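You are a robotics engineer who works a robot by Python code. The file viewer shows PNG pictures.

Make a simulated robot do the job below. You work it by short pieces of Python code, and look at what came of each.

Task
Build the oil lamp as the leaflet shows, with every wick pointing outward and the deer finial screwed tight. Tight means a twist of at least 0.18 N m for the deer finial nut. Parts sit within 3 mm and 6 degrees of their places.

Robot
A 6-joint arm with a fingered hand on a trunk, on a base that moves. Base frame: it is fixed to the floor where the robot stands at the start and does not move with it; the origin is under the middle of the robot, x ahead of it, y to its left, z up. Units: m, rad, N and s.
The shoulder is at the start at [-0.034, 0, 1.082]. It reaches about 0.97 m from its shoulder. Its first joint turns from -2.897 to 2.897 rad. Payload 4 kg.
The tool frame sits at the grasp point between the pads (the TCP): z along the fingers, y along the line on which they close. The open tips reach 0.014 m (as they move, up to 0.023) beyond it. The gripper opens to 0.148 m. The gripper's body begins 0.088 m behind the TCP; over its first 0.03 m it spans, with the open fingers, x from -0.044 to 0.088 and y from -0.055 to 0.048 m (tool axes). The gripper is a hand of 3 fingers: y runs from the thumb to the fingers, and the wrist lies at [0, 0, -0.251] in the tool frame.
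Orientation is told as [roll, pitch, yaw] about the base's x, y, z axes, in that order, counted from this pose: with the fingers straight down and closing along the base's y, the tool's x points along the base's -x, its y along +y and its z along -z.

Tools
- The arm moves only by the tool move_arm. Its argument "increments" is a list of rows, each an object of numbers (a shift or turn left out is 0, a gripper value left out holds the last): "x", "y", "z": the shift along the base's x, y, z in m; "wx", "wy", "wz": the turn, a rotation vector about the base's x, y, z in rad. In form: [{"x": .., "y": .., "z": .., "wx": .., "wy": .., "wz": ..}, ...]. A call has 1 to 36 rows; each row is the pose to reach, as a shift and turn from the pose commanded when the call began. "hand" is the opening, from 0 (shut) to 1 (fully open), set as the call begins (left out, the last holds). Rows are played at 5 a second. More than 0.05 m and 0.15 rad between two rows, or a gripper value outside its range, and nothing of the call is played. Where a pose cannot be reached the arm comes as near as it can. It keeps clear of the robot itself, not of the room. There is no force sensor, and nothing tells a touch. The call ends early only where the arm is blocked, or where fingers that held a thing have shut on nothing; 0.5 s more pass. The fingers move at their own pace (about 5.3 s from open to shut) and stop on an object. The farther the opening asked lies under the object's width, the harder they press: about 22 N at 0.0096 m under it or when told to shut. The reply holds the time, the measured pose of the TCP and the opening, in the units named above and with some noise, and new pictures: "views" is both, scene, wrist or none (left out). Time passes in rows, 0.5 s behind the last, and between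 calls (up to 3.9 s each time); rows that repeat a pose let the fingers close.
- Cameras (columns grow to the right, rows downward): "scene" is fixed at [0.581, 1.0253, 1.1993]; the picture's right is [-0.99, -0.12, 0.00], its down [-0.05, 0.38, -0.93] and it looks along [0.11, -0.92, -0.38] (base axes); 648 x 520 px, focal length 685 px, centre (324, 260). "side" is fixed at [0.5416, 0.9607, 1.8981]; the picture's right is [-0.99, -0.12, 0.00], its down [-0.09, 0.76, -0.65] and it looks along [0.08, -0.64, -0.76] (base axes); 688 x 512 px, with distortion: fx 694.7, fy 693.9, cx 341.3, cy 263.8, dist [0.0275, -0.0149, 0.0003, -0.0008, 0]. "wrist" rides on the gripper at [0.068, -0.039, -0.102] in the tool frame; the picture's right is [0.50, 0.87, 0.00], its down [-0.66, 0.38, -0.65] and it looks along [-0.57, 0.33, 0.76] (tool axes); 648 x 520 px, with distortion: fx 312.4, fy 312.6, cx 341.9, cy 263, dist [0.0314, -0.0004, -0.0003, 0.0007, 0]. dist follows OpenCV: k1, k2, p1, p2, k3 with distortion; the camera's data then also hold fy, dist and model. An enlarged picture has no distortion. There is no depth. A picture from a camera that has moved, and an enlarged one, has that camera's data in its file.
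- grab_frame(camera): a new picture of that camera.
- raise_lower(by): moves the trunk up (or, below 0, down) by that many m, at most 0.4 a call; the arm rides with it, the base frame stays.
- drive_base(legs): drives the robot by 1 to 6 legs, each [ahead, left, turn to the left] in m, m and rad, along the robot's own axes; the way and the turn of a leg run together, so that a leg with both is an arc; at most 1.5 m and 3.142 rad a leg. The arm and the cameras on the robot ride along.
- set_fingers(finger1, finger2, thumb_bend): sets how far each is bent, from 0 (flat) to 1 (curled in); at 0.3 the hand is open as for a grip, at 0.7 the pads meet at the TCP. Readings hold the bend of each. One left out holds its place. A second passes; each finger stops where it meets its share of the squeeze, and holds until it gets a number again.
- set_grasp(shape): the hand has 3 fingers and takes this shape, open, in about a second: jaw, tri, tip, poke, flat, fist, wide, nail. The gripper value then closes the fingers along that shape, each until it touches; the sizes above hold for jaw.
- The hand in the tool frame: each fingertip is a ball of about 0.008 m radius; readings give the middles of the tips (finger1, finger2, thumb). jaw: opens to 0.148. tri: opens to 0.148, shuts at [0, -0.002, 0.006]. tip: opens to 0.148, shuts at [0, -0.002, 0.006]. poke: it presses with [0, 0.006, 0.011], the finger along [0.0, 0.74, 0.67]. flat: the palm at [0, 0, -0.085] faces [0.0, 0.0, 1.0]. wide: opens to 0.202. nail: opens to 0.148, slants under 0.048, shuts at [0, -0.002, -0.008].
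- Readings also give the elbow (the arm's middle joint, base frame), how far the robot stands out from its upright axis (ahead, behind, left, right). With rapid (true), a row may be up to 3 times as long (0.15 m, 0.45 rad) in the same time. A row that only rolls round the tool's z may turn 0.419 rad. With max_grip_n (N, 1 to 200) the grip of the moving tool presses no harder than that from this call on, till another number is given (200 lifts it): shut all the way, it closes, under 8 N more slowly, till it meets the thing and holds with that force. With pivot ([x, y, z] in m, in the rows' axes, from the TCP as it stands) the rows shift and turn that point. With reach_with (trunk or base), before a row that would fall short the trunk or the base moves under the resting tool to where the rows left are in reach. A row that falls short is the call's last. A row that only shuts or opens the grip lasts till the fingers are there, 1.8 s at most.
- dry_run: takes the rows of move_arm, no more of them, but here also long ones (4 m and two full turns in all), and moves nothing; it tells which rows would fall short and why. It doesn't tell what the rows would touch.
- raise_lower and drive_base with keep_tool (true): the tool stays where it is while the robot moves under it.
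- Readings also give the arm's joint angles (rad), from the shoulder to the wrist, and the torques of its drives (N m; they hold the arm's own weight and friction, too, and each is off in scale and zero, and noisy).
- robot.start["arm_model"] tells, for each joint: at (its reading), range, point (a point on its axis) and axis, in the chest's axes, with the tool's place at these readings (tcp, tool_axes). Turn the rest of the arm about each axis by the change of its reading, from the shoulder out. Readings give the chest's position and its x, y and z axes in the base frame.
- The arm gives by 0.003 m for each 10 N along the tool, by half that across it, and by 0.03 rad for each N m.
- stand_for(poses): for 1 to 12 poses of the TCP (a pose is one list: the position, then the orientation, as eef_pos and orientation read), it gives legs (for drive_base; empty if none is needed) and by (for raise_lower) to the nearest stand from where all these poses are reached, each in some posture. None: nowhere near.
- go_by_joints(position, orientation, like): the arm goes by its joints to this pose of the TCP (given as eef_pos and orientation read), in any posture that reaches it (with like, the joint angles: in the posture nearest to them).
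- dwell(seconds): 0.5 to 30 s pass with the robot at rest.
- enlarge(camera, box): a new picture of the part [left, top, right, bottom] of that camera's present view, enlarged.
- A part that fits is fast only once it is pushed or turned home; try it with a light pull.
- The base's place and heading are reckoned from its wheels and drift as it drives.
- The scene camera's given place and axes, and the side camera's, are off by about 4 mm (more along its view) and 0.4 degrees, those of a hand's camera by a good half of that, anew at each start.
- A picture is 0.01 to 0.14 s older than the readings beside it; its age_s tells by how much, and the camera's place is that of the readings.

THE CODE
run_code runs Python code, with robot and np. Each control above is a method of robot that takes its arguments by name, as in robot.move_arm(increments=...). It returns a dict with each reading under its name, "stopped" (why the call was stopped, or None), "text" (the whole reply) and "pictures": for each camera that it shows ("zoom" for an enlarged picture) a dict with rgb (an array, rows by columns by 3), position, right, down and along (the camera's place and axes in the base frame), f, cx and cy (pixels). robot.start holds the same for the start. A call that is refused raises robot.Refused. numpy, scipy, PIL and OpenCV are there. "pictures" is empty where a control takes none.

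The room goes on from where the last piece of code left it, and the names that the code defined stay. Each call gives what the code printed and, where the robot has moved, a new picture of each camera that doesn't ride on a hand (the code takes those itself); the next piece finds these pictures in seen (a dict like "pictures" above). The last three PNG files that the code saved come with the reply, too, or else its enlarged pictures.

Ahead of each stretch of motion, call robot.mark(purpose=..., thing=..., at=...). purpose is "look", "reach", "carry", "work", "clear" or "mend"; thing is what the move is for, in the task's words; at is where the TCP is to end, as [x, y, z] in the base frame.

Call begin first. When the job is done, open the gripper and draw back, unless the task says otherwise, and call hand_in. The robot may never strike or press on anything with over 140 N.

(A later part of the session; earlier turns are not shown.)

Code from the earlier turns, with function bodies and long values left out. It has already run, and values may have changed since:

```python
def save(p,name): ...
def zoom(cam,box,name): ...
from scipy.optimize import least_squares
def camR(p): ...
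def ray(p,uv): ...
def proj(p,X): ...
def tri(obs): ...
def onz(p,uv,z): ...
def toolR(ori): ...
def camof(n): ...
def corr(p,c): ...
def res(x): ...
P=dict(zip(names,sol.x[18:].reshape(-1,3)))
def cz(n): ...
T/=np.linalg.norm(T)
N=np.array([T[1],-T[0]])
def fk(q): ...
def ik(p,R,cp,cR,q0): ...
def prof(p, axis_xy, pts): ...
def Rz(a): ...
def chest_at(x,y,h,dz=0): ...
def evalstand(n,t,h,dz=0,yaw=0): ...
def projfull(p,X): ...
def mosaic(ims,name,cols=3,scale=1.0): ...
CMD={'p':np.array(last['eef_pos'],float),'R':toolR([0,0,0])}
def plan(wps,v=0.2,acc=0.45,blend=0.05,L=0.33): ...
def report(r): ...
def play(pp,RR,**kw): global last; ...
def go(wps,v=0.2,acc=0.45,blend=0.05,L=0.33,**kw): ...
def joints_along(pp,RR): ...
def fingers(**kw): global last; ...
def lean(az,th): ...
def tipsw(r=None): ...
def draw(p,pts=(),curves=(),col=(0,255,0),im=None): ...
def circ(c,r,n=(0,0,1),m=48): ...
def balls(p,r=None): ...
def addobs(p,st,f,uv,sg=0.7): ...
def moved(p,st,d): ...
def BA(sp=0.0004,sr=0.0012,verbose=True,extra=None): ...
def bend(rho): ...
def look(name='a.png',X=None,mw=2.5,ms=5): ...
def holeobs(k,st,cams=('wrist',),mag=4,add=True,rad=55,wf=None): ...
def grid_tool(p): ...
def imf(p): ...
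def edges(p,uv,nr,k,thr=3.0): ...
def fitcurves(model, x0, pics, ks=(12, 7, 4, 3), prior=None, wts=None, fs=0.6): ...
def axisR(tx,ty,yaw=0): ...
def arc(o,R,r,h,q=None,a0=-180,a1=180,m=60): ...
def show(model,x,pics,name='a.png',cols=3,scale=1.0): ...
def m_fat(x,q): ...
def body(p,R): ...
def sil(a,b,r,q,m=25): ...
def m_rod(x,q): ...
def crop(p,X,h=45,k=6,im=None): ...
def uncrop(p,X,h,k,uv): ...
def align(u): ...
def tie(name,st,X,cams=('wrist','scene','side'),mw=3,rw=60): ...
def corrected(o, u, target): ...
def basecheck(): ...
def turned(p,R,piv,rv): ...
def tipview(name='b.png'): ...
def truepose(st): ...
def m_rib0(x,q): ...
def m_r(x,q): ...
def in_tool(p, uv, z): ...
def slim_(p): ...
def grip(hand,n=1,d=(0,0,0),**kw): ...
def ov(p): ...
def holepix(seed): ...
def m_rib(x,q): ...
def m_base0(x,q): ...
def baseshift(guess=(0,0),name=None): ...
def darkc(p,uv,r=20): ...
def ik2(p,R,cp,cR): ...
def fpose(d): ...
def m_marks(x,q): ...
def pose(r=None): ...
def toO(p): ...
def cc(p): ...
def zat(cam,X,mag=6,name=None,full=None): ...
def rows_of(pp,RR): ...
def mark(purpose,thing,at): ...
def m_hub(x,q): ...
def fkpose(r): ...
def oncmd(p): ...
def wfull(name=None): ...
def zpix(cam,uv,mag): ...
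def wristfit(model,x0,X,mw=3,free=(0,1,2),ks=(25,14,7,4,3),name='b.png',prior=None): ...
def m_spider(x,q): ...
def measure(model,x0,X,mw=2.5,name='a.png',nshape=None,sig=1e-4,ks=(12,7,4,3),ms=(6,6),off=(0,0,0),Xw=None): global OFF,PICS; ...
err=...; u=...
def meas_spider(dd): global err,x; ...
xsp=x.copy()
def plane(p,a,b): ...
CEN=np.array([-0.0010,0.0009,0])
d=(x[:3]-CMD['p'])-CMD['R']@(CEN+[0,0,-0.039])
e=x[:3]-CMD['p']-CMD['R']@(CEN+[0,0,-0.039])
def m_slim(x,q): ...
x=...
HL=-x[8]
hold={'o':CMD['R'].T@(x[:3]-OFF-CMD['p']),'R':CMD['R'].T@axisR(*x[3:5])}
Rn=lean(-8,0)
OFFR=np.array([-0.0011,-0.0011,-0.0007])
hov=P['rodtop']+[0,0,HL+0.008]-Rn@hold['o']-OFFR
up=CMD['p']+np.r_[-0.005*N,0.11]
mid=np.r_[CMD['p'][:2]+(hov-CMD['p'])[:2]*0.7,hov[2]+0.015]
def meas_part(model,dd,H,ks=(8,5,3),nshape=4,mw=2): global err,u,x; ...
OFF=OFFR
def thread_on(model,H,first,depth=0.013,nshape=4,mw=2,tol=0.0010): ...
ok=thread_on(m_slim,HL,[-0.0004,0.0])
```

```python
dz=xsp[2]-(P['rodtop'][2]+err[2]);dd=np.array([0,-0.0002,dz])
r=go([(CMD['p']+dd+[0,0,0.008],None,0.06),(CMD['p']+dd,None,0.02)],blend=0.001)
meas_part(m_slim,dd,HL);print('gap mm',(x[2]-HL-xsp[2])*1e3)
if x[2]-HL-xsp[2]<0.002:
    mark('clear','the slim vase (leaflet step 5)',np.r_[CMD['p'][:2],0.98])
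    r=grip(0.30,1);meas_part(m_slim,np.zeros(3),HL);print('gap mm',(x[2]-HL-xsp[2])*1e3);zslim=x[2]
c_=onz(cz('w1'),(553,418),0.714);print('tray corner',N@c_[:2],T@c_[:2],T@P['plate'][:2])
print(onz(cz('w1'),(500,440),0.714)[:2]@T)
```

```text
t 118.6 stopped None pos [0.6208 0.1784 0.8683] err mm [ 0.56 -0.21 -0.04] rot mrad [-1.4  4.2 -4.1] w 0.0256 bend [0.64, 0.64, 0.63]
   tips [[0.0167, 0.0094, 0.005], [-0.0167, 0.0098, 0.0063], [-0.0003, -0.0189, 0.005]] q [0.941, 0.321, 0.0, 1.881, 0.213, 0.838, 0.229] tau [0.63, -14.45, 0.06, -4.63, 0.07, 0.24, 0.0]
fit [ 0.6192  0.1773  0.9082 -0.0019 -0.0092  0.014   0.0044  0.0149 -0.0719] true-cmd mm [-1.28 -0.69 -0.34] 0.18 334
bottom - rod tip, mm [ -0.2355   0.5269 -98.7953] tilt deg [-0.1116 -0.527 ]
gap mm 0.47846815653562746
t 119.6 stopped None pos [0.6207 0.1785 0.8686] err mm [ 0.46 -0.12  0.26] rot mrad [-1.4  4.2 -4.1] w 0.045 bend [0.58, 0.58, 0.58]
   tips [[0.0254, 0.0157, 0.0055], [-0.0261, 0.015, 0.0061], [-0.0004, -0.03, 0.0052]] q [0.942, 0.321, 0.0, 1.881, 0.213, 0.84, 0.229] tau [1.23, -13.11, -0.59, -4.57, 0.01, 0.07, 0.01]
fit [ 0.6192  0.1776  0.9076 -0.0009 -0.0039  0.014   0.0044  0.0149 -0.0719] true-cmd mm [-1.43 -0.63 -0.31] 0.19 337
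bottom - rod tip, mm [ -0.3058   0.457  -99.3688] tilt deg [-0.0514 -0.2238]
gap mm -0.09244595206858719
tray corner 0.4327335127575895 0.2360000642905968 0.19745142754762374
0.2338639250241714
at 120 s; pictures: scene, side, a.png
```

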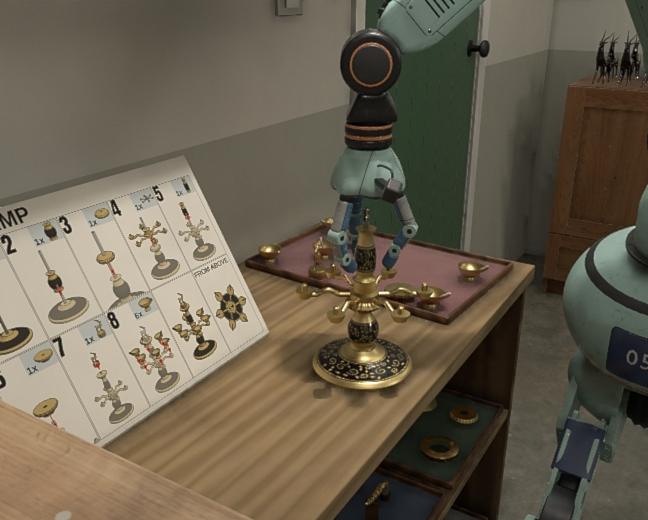

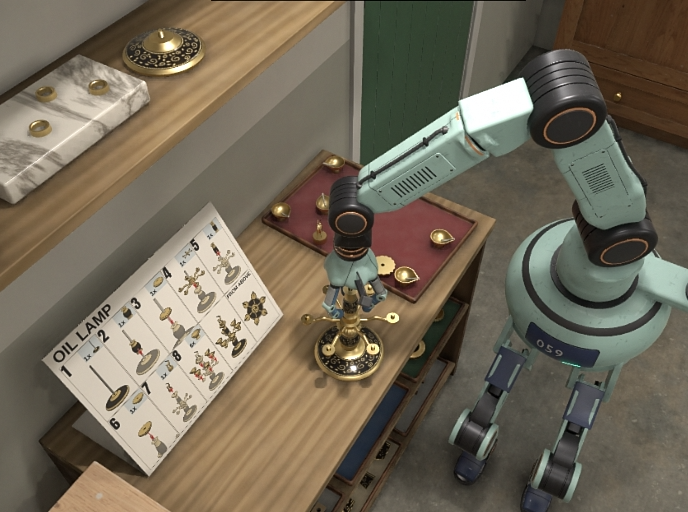

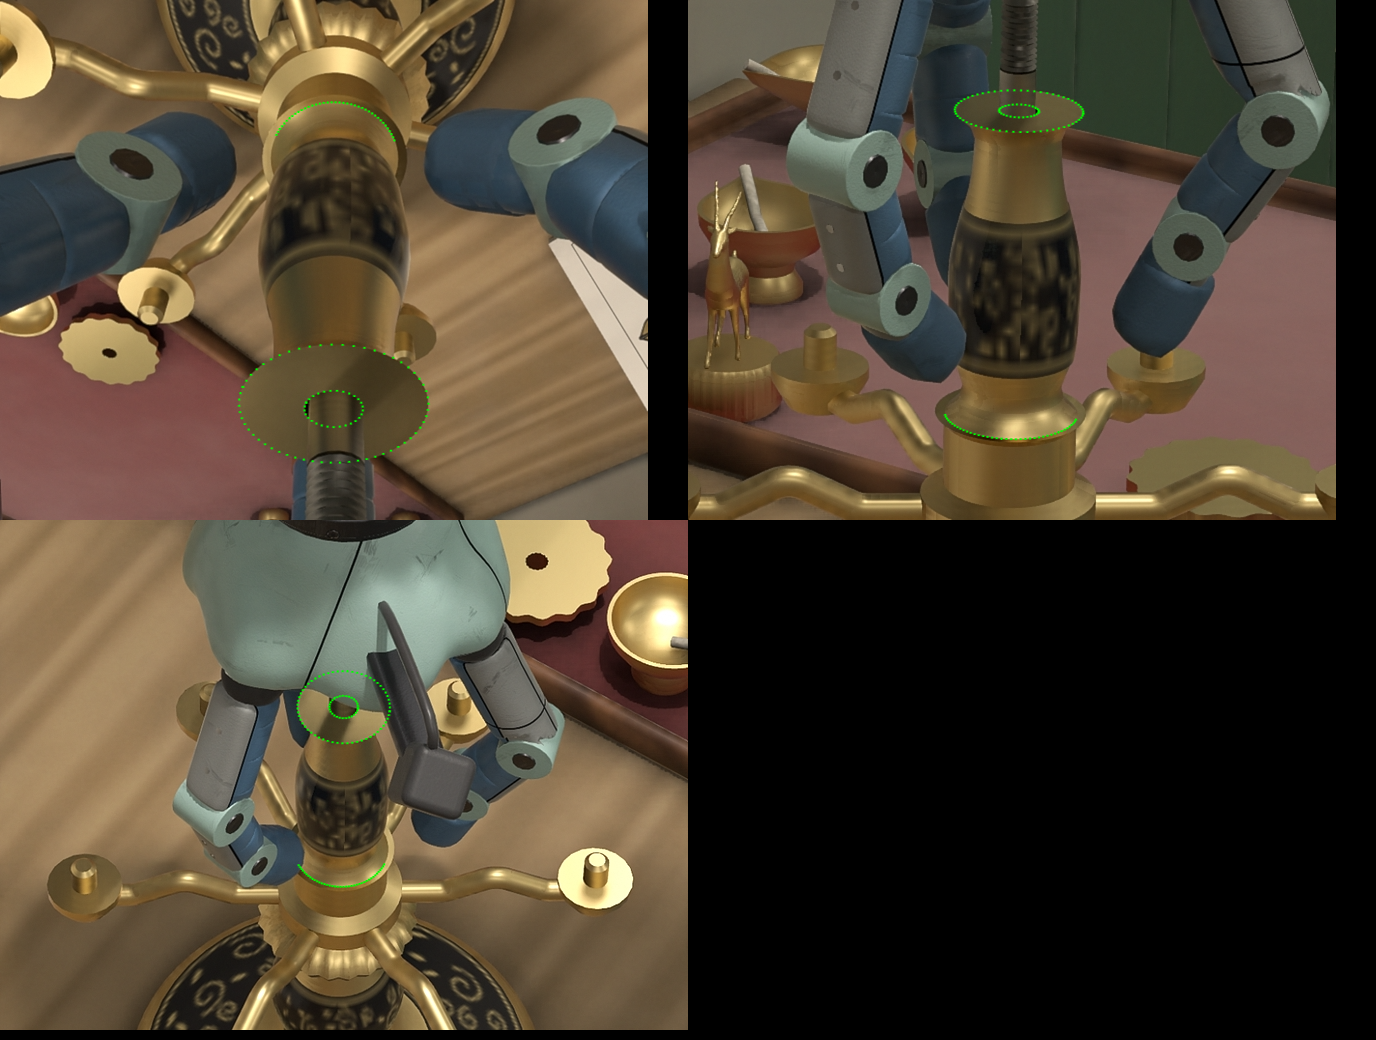

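```python
Rp=lean(-68,0);gp=np.r_[P['plate'][:2],P['plate'][2]-0.0025+0.006]
mark('reach','the scalloped plate (leaflet step 6)',gp)
wps=[(np.r_[CMD['p'][:2],0.985],lean(-12,0),0.15),(np.r_[P['plate'][:2]+[0.01,0.05],0.96],lean(-50,0)),(gp+[0,0,0.08],Rp),(gp+[0,0,0.04],Rp,0.1)]
r=go(wps,v=0.22,blend=[0.03,0.06,0.03],hand=0.44,max_grip_n=9)
def m_plate(x,q):
    o=x[:3];R=axisR(*x[3:6]);t=np.linspace(-np.pi,np.pi,400);r=x[7]+x[8]*np.cos(16*t)
    return [arc(o,R,x[6],0,m=40),o+np.stack([r*np.cos(t),r*np.sin(t),0*t],1)@R.T]
V=look(X=P['plate'],mw=2.2,ms=6)
```

```text
t 123.5 stopped None pos [ 0.5694 -0.044   0.7648] err mm [ 0.05  1.94 -1.29] rot mrad [1.3 4.8 0.1] w 0.0648 bend [0.53, 0.53, 0.52]
   tips [[0.0348, 0.0197, 0.0058], [-0.035, 0.0199, 0.0061], [-0.0005, -0.0404, 0.0063]] q [1.408, 0.51, 0.0, 2.124, 0.4, 0.517, 0.59] tau [1.51, -13.1, -0.28, -2.66, 0.04, -0.01, 0.02]
at 123 s; pictures: scene, side, a.png
```

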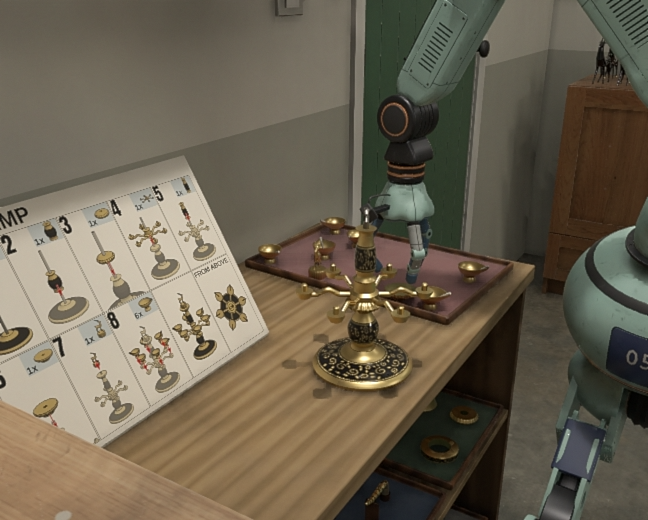

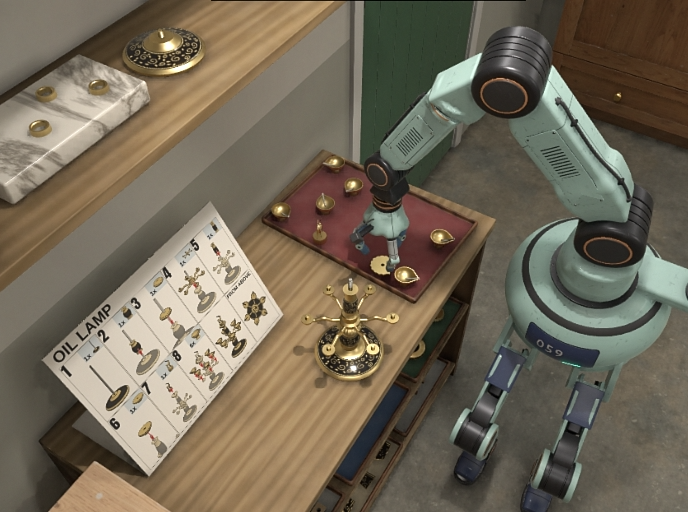

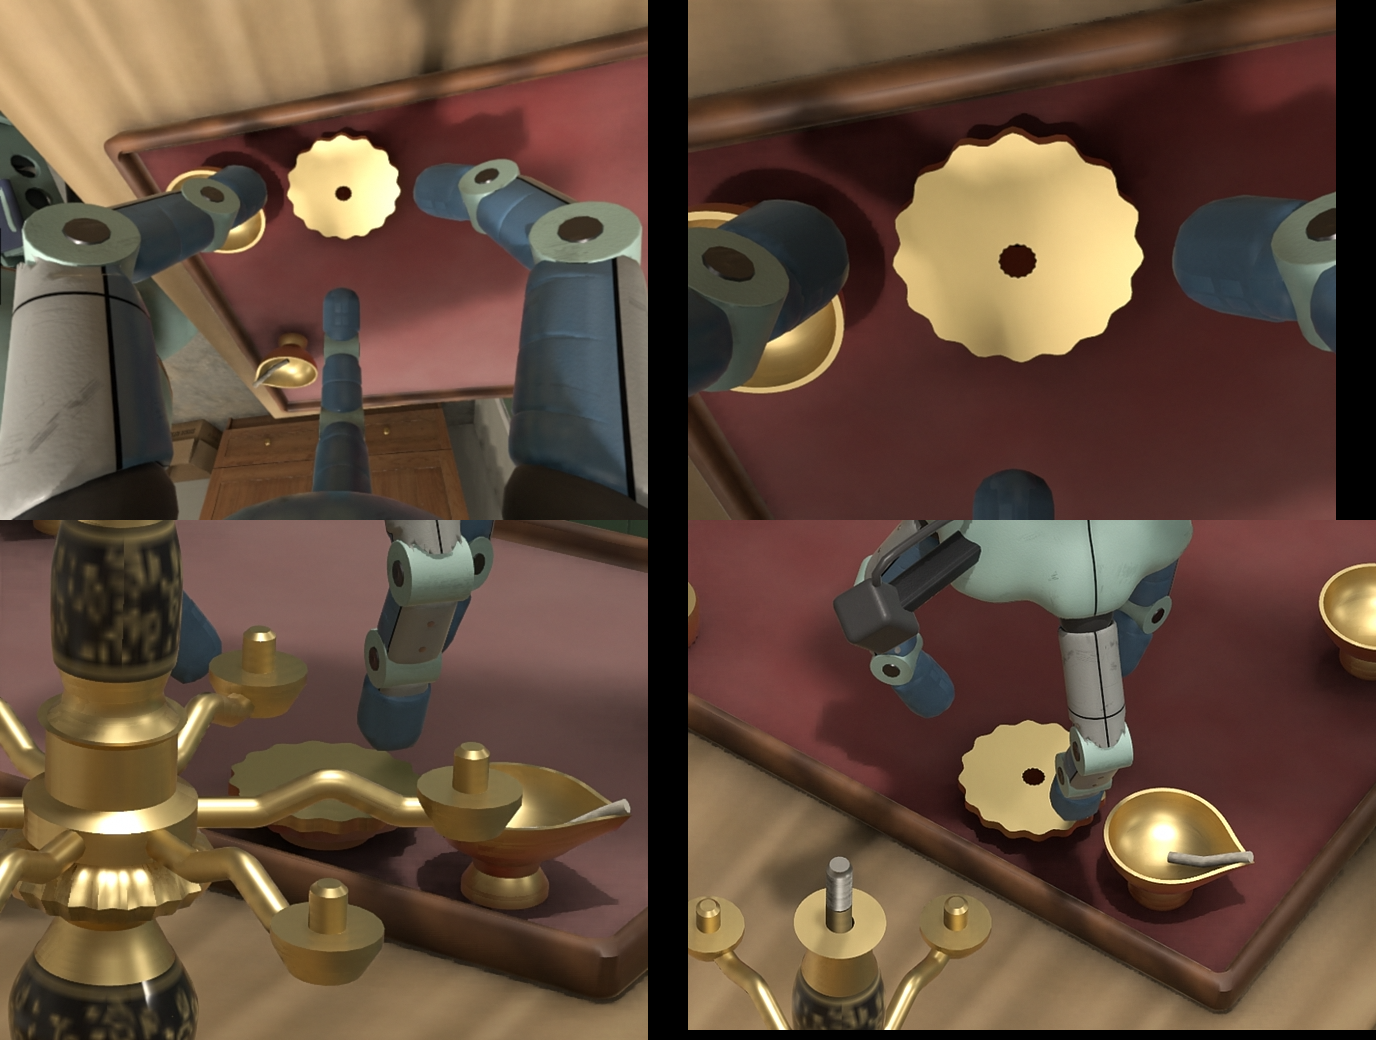

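```python
q=cc(V['w']);h=onz(q,darkc(V['w'],(329,261),25)[0],P['plate'][2]);tp=onz(q,(455,258),P['plate'][2]);print(h-P['plate'],np.linalg.norm(tp-h))
best=None
for nn in (15,16,17):
    def mp(x,q,nn=nn):
        o=x[:3];R=axisR(*x[3:6]);t=np.linspace(-np.pi,np.pi,400);r=x[7]+x[8]*np.cos(nn*t);t2=t[::3];r2=x[6]*(1+x[8]/x[7]*np.cos(nn*t2))
        return [o+np.stack([r2*np.cos(t2),r2*np.sin(t2),0*t2],1)@R.T,o+np.stack([r*np.cos(t),r*np.sin(t),0*t],1)@R.T]
    m=lambda y,q:mp(np.r_[y[:2],h[2],0,0,y[2:]],q)
    y,e,n=fitcurves(m,np.r_[h[:2],np.arctan2(*(tp-h)[1::-1]),.0042,.027,.001],[V['w']],ks=(8,5,3));print(nn,y,e,n)
    if best is None or e<best[0]: best=(e,mp,y)
m_plate=best[1];y=best[2]
x=measure(m_plate,np.r_[P['plate'],0,0,y[2:]],P['plate'],mw=3,nshape=3,sig=5e-4,off=P['plate']-h);xpl=x.copy()
a=onz(q,(0,157),0.7068+0-OFF[2])+OFF;b=onz(q,(640,40),0.7068-OFF[2])+OFF;t=(b-a)[:2];t/=np.linalg.norm(t);nrm=np.array([-t[1],t[0]]);nrm*=np.sign(nrm@T)
print('inner face',np.degrees(np.arctan2(nrm[1],nrm[0])),nrm@(a-x[:3])[:2])
# bowl B's rim from the side camera
cB=np.array([onz(cc(V['si']),uv,0.7352) for uv in((414,312),(428,281),(470,267),(425,345),(465,363))])[:,:2]
cf_=least_squares(lambda c:np.linalg.norm(cB-c[:2],axis=1)-c[2],[0.52,-0.01,0.02]).x;v=cf_[:2]-x[:2];print(cf_,np.linalg.norm(v),np.degrees(np.arctan2(v[1],v[0])))
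```

```text
[ 0.0005 -0.0011  0.    ] 0.02837335311514272
15 [ 0.5698 -0.0472 -0.6662  0.0042  0.0268  0.0002] 0.413679108270088 304
16 [ 0.5698 -0.0472 -0.6303  0.0042  0.0274  0.0009] 0.13809363606727448 534
17 [ 0.5697 -0.0471 -0.6622  0.0042  0.0274  0.0007] 0.5345451767760987 337
fit [ 0.5693 -0.046   0.7227 -0.0033  0.0004 -0.6297  0.0041  0.0271  0.0009] true-cmd mm [-0.98  0.56 -1.43] 0.15 1418
inner face 61.58251796340507 0.029671881529842674
[ 0.5196 -0.0126  0.0231] 0.059873771045379824 146.11198334899757
at 123 s; pictures: a.png
```

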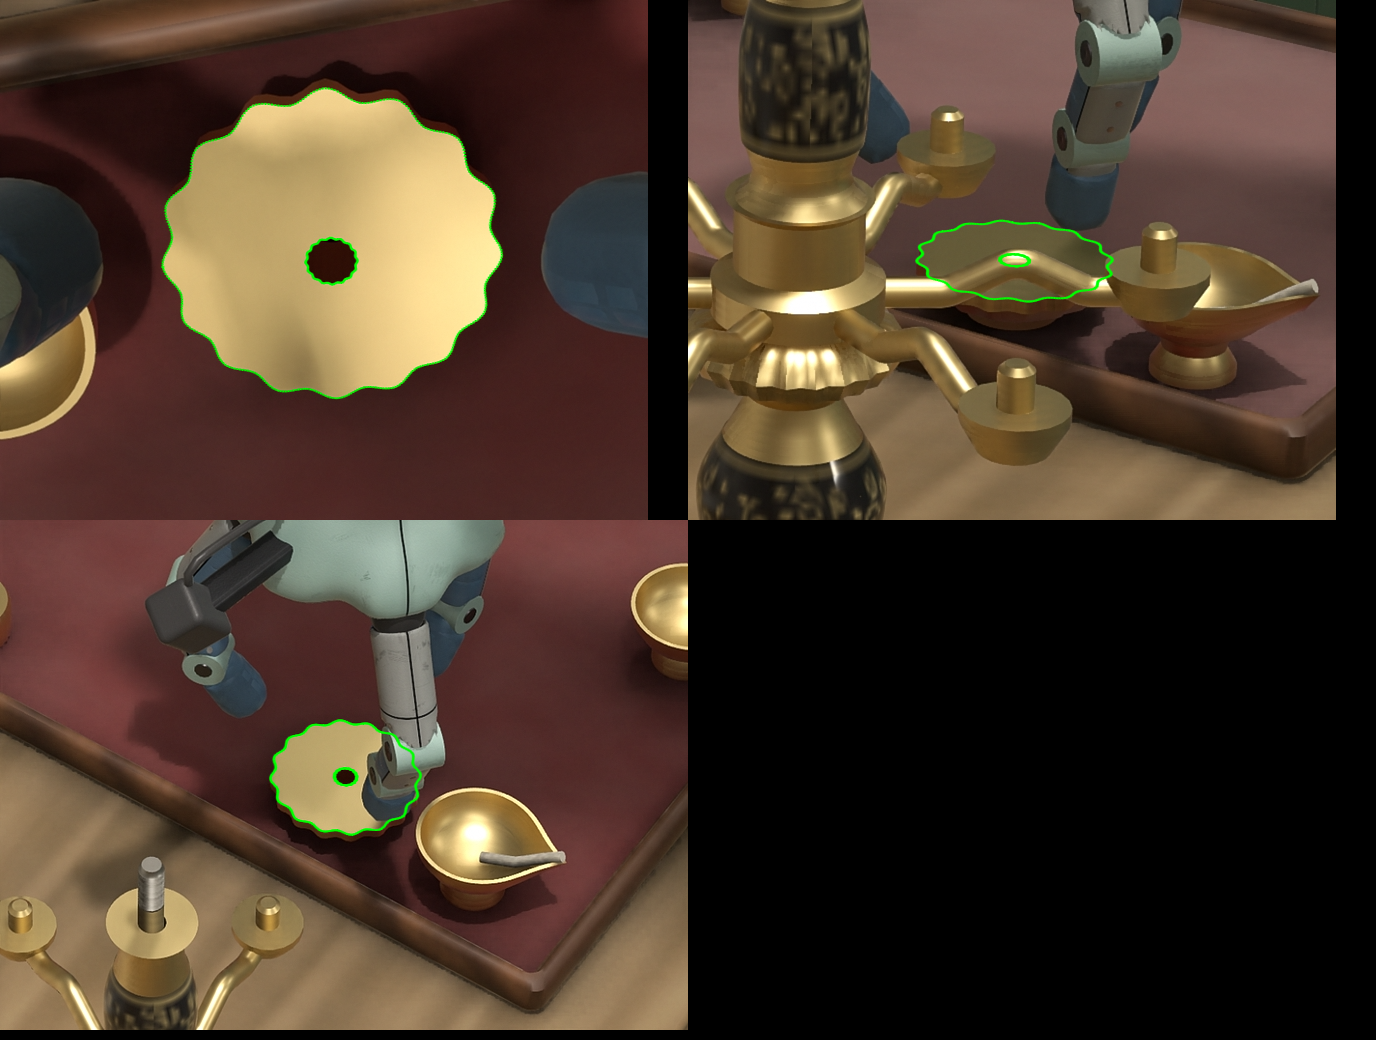

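```python
want=CEN+[0,-0.002,0.0032]
d=(x[:3]-OFF-CMD['p'])-CMD['R']@want+[0,0.0004,-0.0004]
r=go([(CMD['p']+d*[1,1,0.4],None,0.07),(CMD['p']+d,None,0.04)],blend=0.005)
x=wristfit(m_plate,np.r_[x[:3]-OFF,x[3:]],x[:3],mw=2.2,ks=(14,7,4,3))
V=look(X=P['plate'],mw=2.2,ms=6)
```

```text
t 124.9 stopped None pos [ 0.5702 -0.0478  0.7267] err mm [-1.39 -1.02 -0.18] rot mrad [1.7 3.9 0.1] w 0.0648 bend [0.53, 0.53, 0.52]
   tips [[0.0348, 0.0197, 0.0058], [-0.035, 0.0199, 0.0061], [-0.0005, -0.0404, 0.0063]] q [1.398, 0.606, 0.0, 2.117, 0.473, 0.433, 0.518] tau [1.77, -14.73, -0.81, -2.55, -0.09, 0.17, 0.1]
wristfit [ 0.5715 -0.0439  0.7238 -0.0033  0.0004 -0.6297  0.0041  0.0271  0.0009] 0.12 534 in tool mm [ 1.01 -2.77  3.12]
at 125 s; pictures: scene, side, b.png, a.png
```

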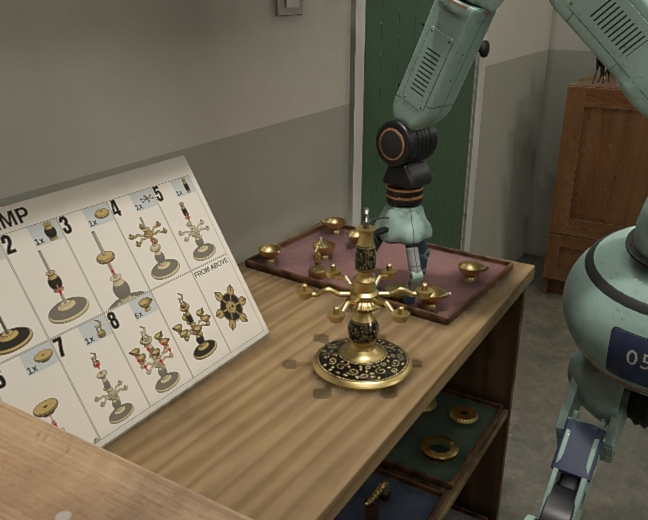

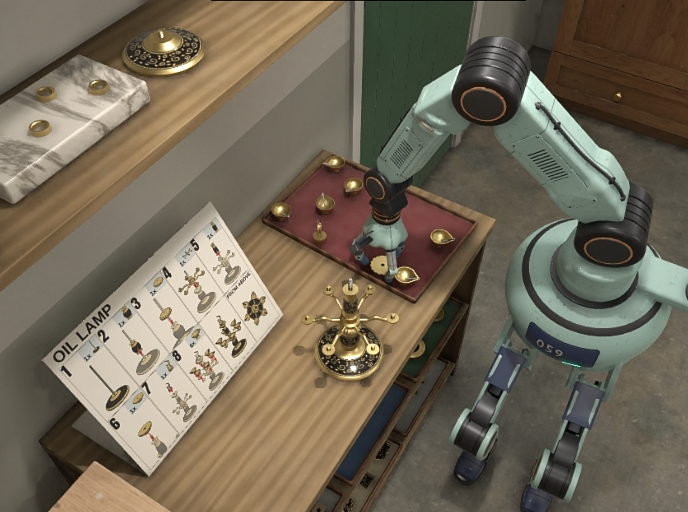

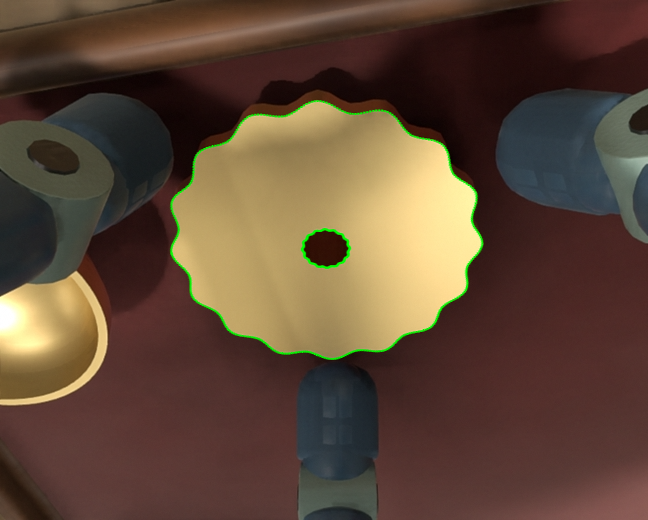

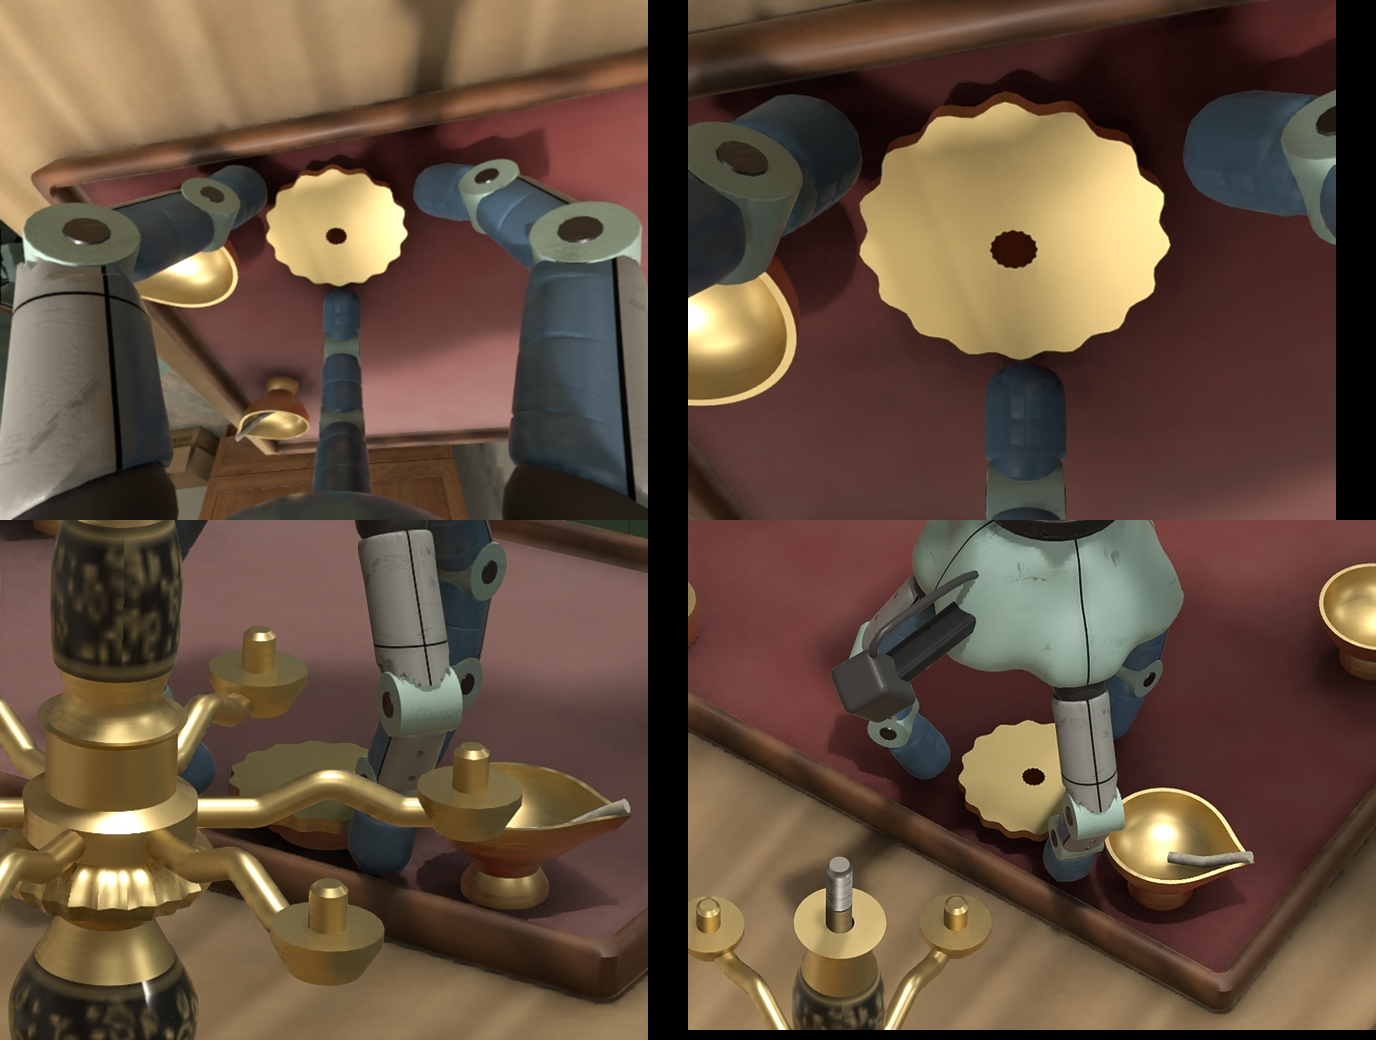

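```python
r=grip(0.0,5,d=CMD['R']@[0.0012,-0.0018,0.0012])
x=wristfit(m_plate,x,x[:3],mw=2.2,ks=(20,14,7,4,3),free=range(6),name=None)
mark('carry','the scalloped plate (leaflet step 6)',np.r_[P['rodtop'][:2],0.926])
dd=np.array([0.0005,-0.002,0.016]);r=go([(CMD['p']+dd,None)],v=0.04,acc=0.15)
x=wristfit(m_plate,np.r_[x[:3]+dd,x[3:]],x[:3]+dd,mw=2.2,ks=(14,7,4,3),free=range(6))
V=look(X=x[:3],mw=2.2,ms=6)
```

```text
t 126.1 stopped None pos [ 0.5713 -0.0445  0.7256] err mm [-0.77  0.17 -0.08] rot mrad [ 1.7  3.9 -1.9] w 0.0503 bend [0.56, 0.57, 0.56]
   tips [[0.0294, 0.0156, 0.0059], [-0.0277, 0.0163, 0.0063], [0.0005, -0.0324, 0.0062]] q [1.389, 0.606, 0.0, 2.117, 0.476, 0.431, 0.522] tau [1.76, -14.61, 0.03, -2.79, 0.06, -0.01, -0.02]
wristfit [ 0.5718 -0.0448  0.7237  0.0033  0.0059 -0.6247  0.0041  0.0271  0.0009] 0.11 495 in tool mm [-0.23 -0.01  1.99]
t 127.2 stopped None pos [ 0.5718 -0.0444  0.7393] err mm [-0.77  2.28 -2.38] rot mrad [1.7 3.9 0.1] w 0.05 bend [0.57, 0.57, 0.56]
   tips [[0.0292, 0.017, 0.0053], [-0.0277, 0.0163, 0.0063], [0.0005, -0.0324, 0.0062]] q [1.398, 0.571, 0.0, 2.115, 0.442, 0.466, 0.552] tau [1.47, -14.34, -0.19, -3.08, -0.12, 0.16, 0.02]
wristfit [ 0.572  -0.0466  0.7398 -0.0113  0.0055 -0.6357  0.0041  0.0271  0.0009] 0.11 493 in tool mm [-0.53 -0.27  1.86]
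at 127 s; pictures: scene, side, b.png, a.png
```

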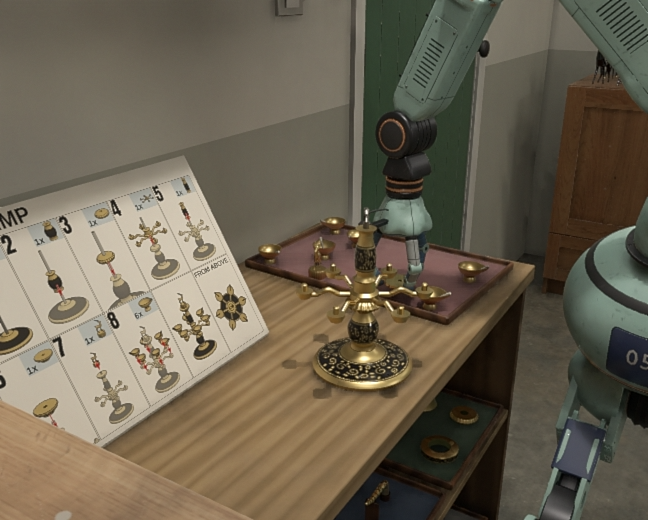

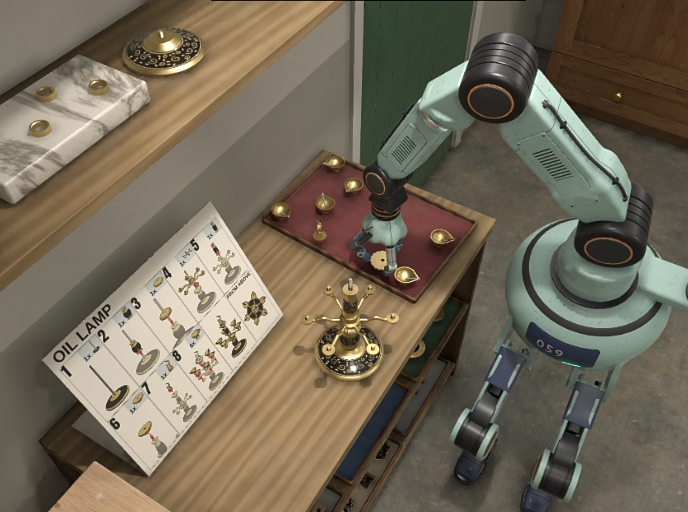

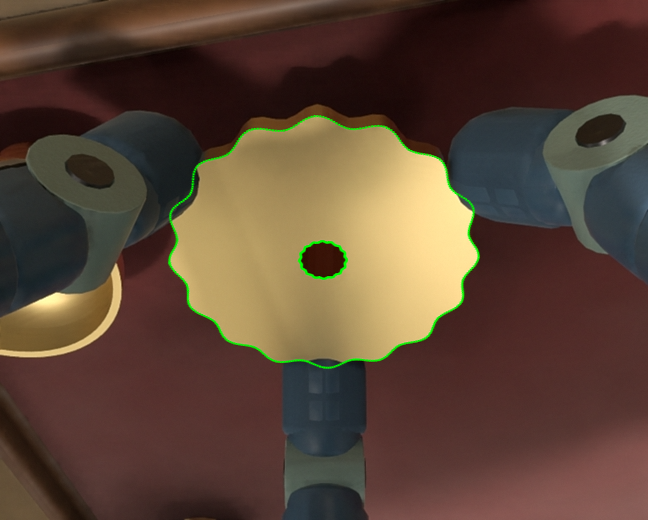

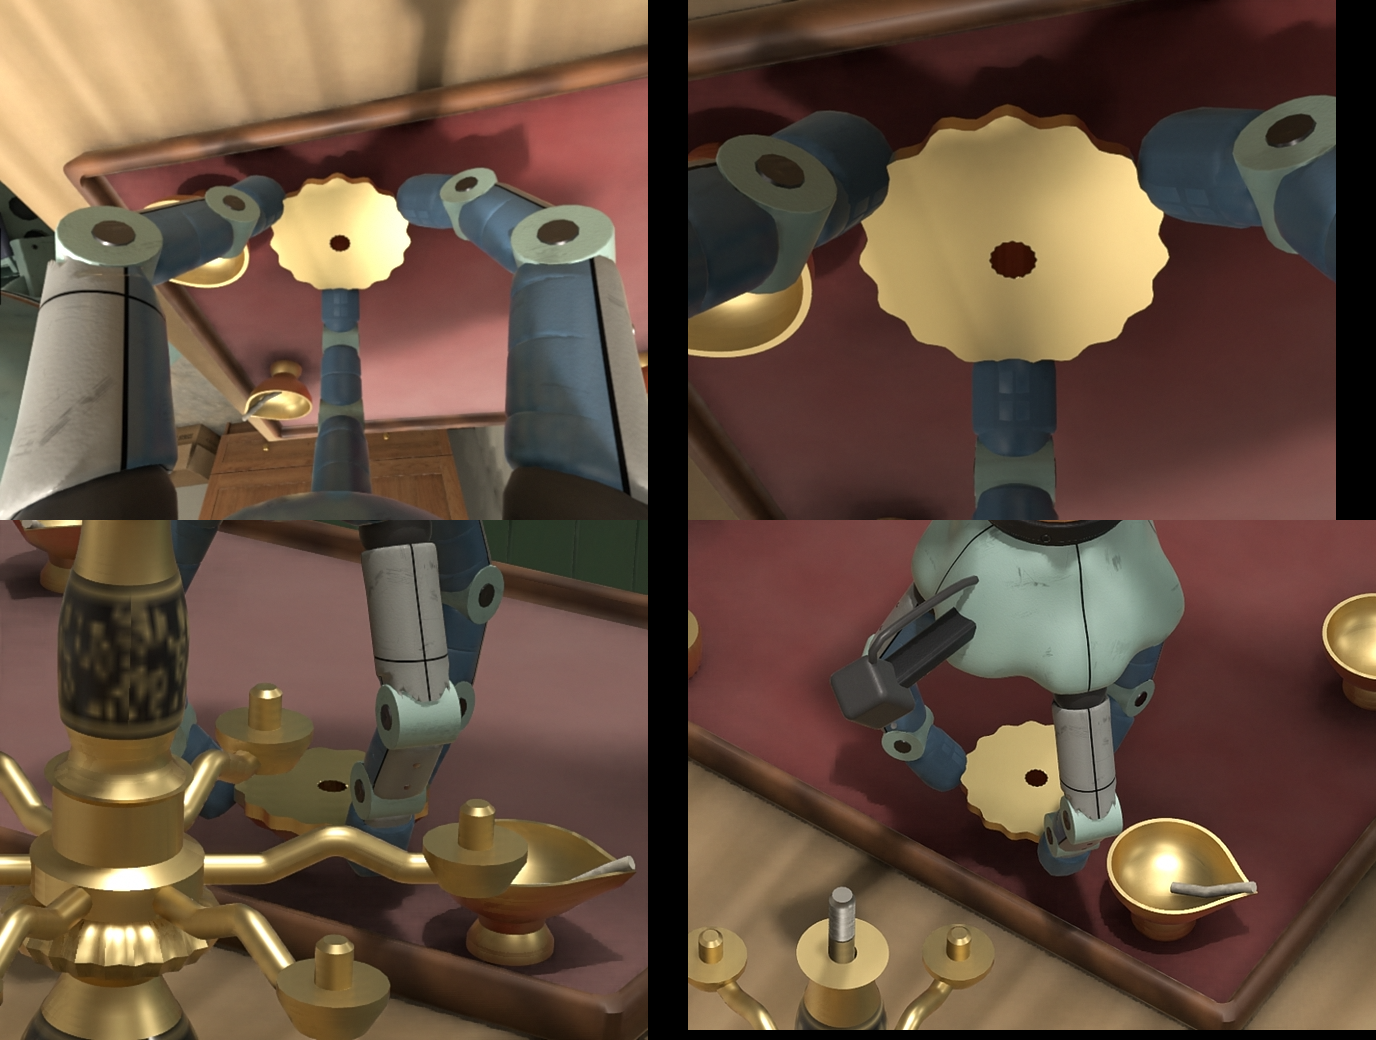

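```python
HP=0.0159
hold={'o':CMD['R'].T@(x[:3]-CMD['p']),'R':CMD['R'].T@axisR(*x[3:6])}
Rn=Rz(np.radians(22))@align(axisR(*x[3:5])[:,2])@CMD['R'];OFFR=np.array([-0.0009,-0.0010,-0.0005])
hov=P['rodtop']+[0,0,HP+0.008]-Rn@hold['o']-OFFR
mid=np.r_[CMD['p'][:2]+(hov-CMD['p'])[:2]*0.1,hov[2]+0.02]
r=go([(mid,Rz(np.radians(-12))@Rn),(hov+[0,0,0.012],Rn),(hov,Rn,0.04)],v=0.18,acc=0.3,blend=[0.10,0.01])
OFF=OFFR;x[:3]=CMD['p']+CMD['R']@hold['o']+OFF;x[3:5]=0;x[5]+=np.radians(22)
meas_part(m_plate,np.zeros(3),HP,ks=(16,10,6,4,3),nshape=3,mw=2.2)
```

```text
t 130.9 stopped None pos [0.6205 0.18   0.961 ] err mm [-0.55  1.36 -0.42] rot mrad [-0.6  4.5  0.1] w 0.0499 bend [0.57, 0.57, 0.56]
   tips [[0.0292, 0.0154, 0.0045], [-0.0277, 0.0163, 0.0063], [0.0005, -0.0324, 0.0062]] q [0.976, 0.209, 0.0, 1.756, 0.188, 1.089, 0.909] tau [0.94, -13.5, -0.15, -5.44, 0.11, 0.05, -0.02]
fit [ 0.6191  0.179   0.9582  0.0012  0.0018 -0.2415  0.0042  0.027   0.0009] true-cmd mm [-1.52  0.34 -1.3 ] 0.14 1354
bottom - rod tip, mm [-0.4894  1.5083  7.1584] tilt deg [0.0702 0.1008]
at 131 s; pictures: scene, side, a.png
```

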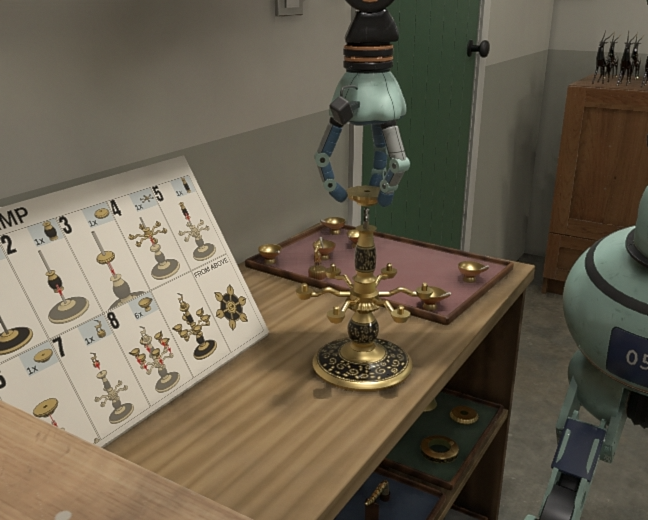

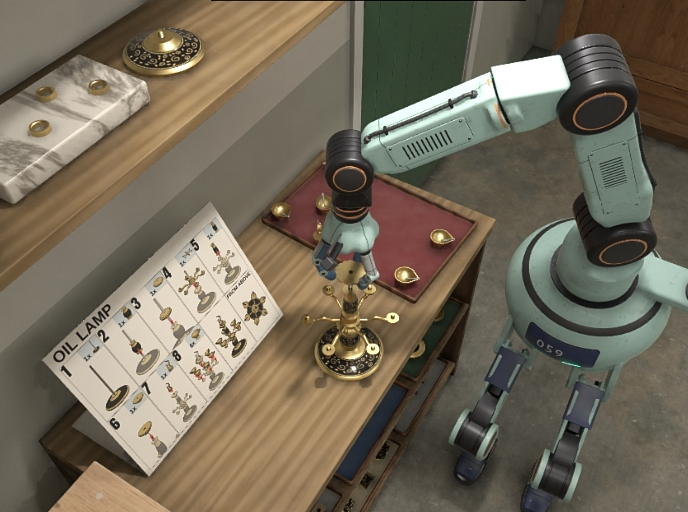

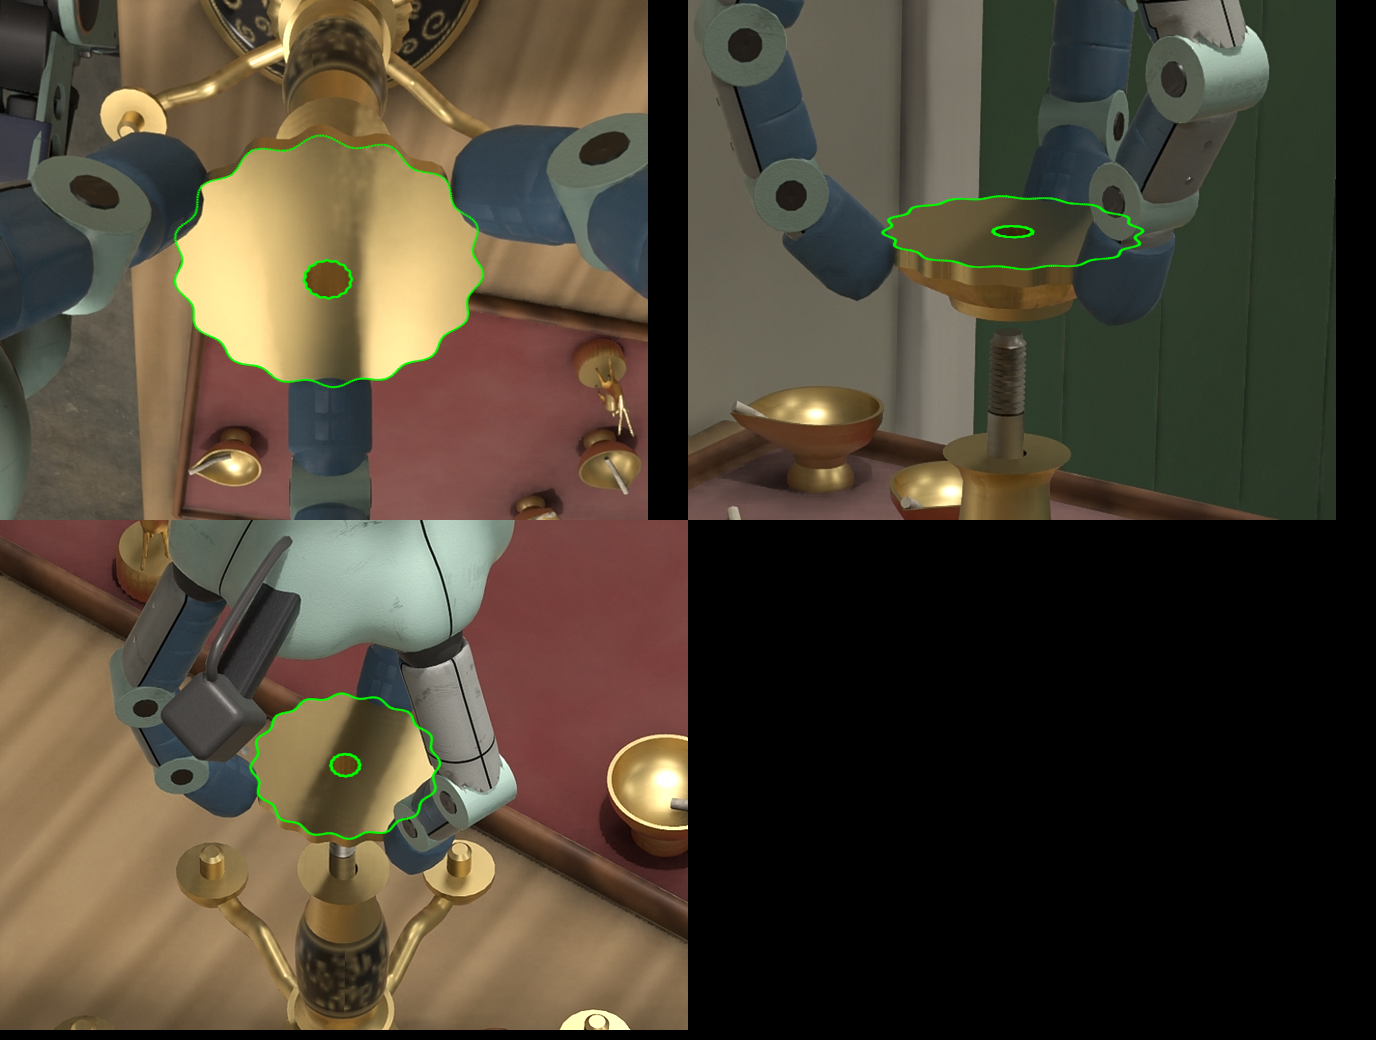

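```python
ok=thread_on(m_plate,HP,-err[:2]*0.9,depth=P['rodtop'][2]-zslim-0.0003,nshape=3,mw=2.2);print(ok,'gap mm',(x[2]-HP-zslim)*1e3)
if ok:
    mark('clear','the scalloped plate (leaflet step 6)',np.r_[CMD['p'][:2],0.98])
    r=grip(0.45,1);meas_part(m_plate,np.zeros(3),HP,nshape=3,mw=2.2);print('gap mm',(x[2]-HP-zslim)*1e3);xpl=x.copy()
dz1=zat('scene',P['deer']+[0,0,0.02],6);dz2=zat('side',P['deer']+[0,0,0.02],6)
mosaic([crop(dz1,P['deer']+[0,0,0.02],150,2.2),crop(dz2,P['deer']+[0,0,0.02],110,3)],'b.png',2)
```

```text
t 131.8 stopped None pos [0.6208 0.1782 0.9553] err mm [-0.67  0.92 -1.16] rot mrad [-0.6  4.5  0.1] w 0.0499 bend [0.57, 0.57, 0.56]
   tips [[0.0292, 0.0154, 0.0045], [-0.0277, 0.0163, 0.0063], [0.0005, -0.0324, 0.0062]] q [0.977, 0.215, 0.0, 1.766, 0.19, 1.073, 0.902] tau [0.57, -12.71, -0.35, -5.48, 0.01, -0.05, 0.03]
fit [ 0.6192  0.1767  0.9535  0.0014  0.0007 -0.2412  0.0042  0.027   0.0009] true-cmd mm [-1.84 -0.63 -1.07] 0.17 1353
bottom - rod tip, mm [-0.348  -0.786   2.4496] tilt deg [0.0805 0.0417]
t 133.6 stopped None pos [0.6216 0.1782 0.9269] err mm [-0.04  0.54  0.11] rot mrad [-0.6  4.5  0.1] w 0.0497 bend [0.56, 0.57, 0.56]
   tips [[0.0292, 0.0176, 0.0063], [-0.0277, 0.0163, 0.0063], [0.0005, -0.0324, 0.0062]] q [0.967, 0.248, 0.0, 1.806, 0.197, 1.0, 0.897] tau [1.24, -13.71, -0.14, -5.69, -0.06, 0.22, 0.05]
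fit [ 0.6195  0.1774  0.9245  0.0129  0.0012 -0.2462  0.0042  0.027   0.0009] true-cmd mm [-1.87 -0.41 -0.32] 0.22 1171
bottom - rod tip, mm [ -0.218   -0.0744 -26.5634] tilt deg [0.7408 0.0662]
True gap mm 0.9538120026413299
t 134.6 stopped None pos [0.6216 0.1782 0.927 ] err mm [-0.04  0.54  0.21] rot mrad [-0.6  4.5  0.1] w 0.0664 bend [0.52, 0.52, 0.52]
   tips [[0.0361, 0.0211, 0.0061], [-0.0362, 0.0193, 0.0058], [0.0006, -0.0418, 0.0063]] q [0.967, 0.248, 0.0, 1.806, 0.197, 1.0, 0.897] tau [0.9, -12.76, 0.11, -5.36, 0.07, 0.08, 0.05]
fit [ 0.6194  0.1771  0.9236 -0.0003  0.     -0.2469  0.0042  0.027   0.0009] true-cmd mm [-1.81 -0.63 -0.88] 0.19 1408
bottom - rod tip, mm [ -0.1447  -0.3137 -27.42  ] tilt deg [-0.0177  0.0015]
gap mm 0.0985176667279708
at 135 s; pictures: scene, side, a.png, b.png
```

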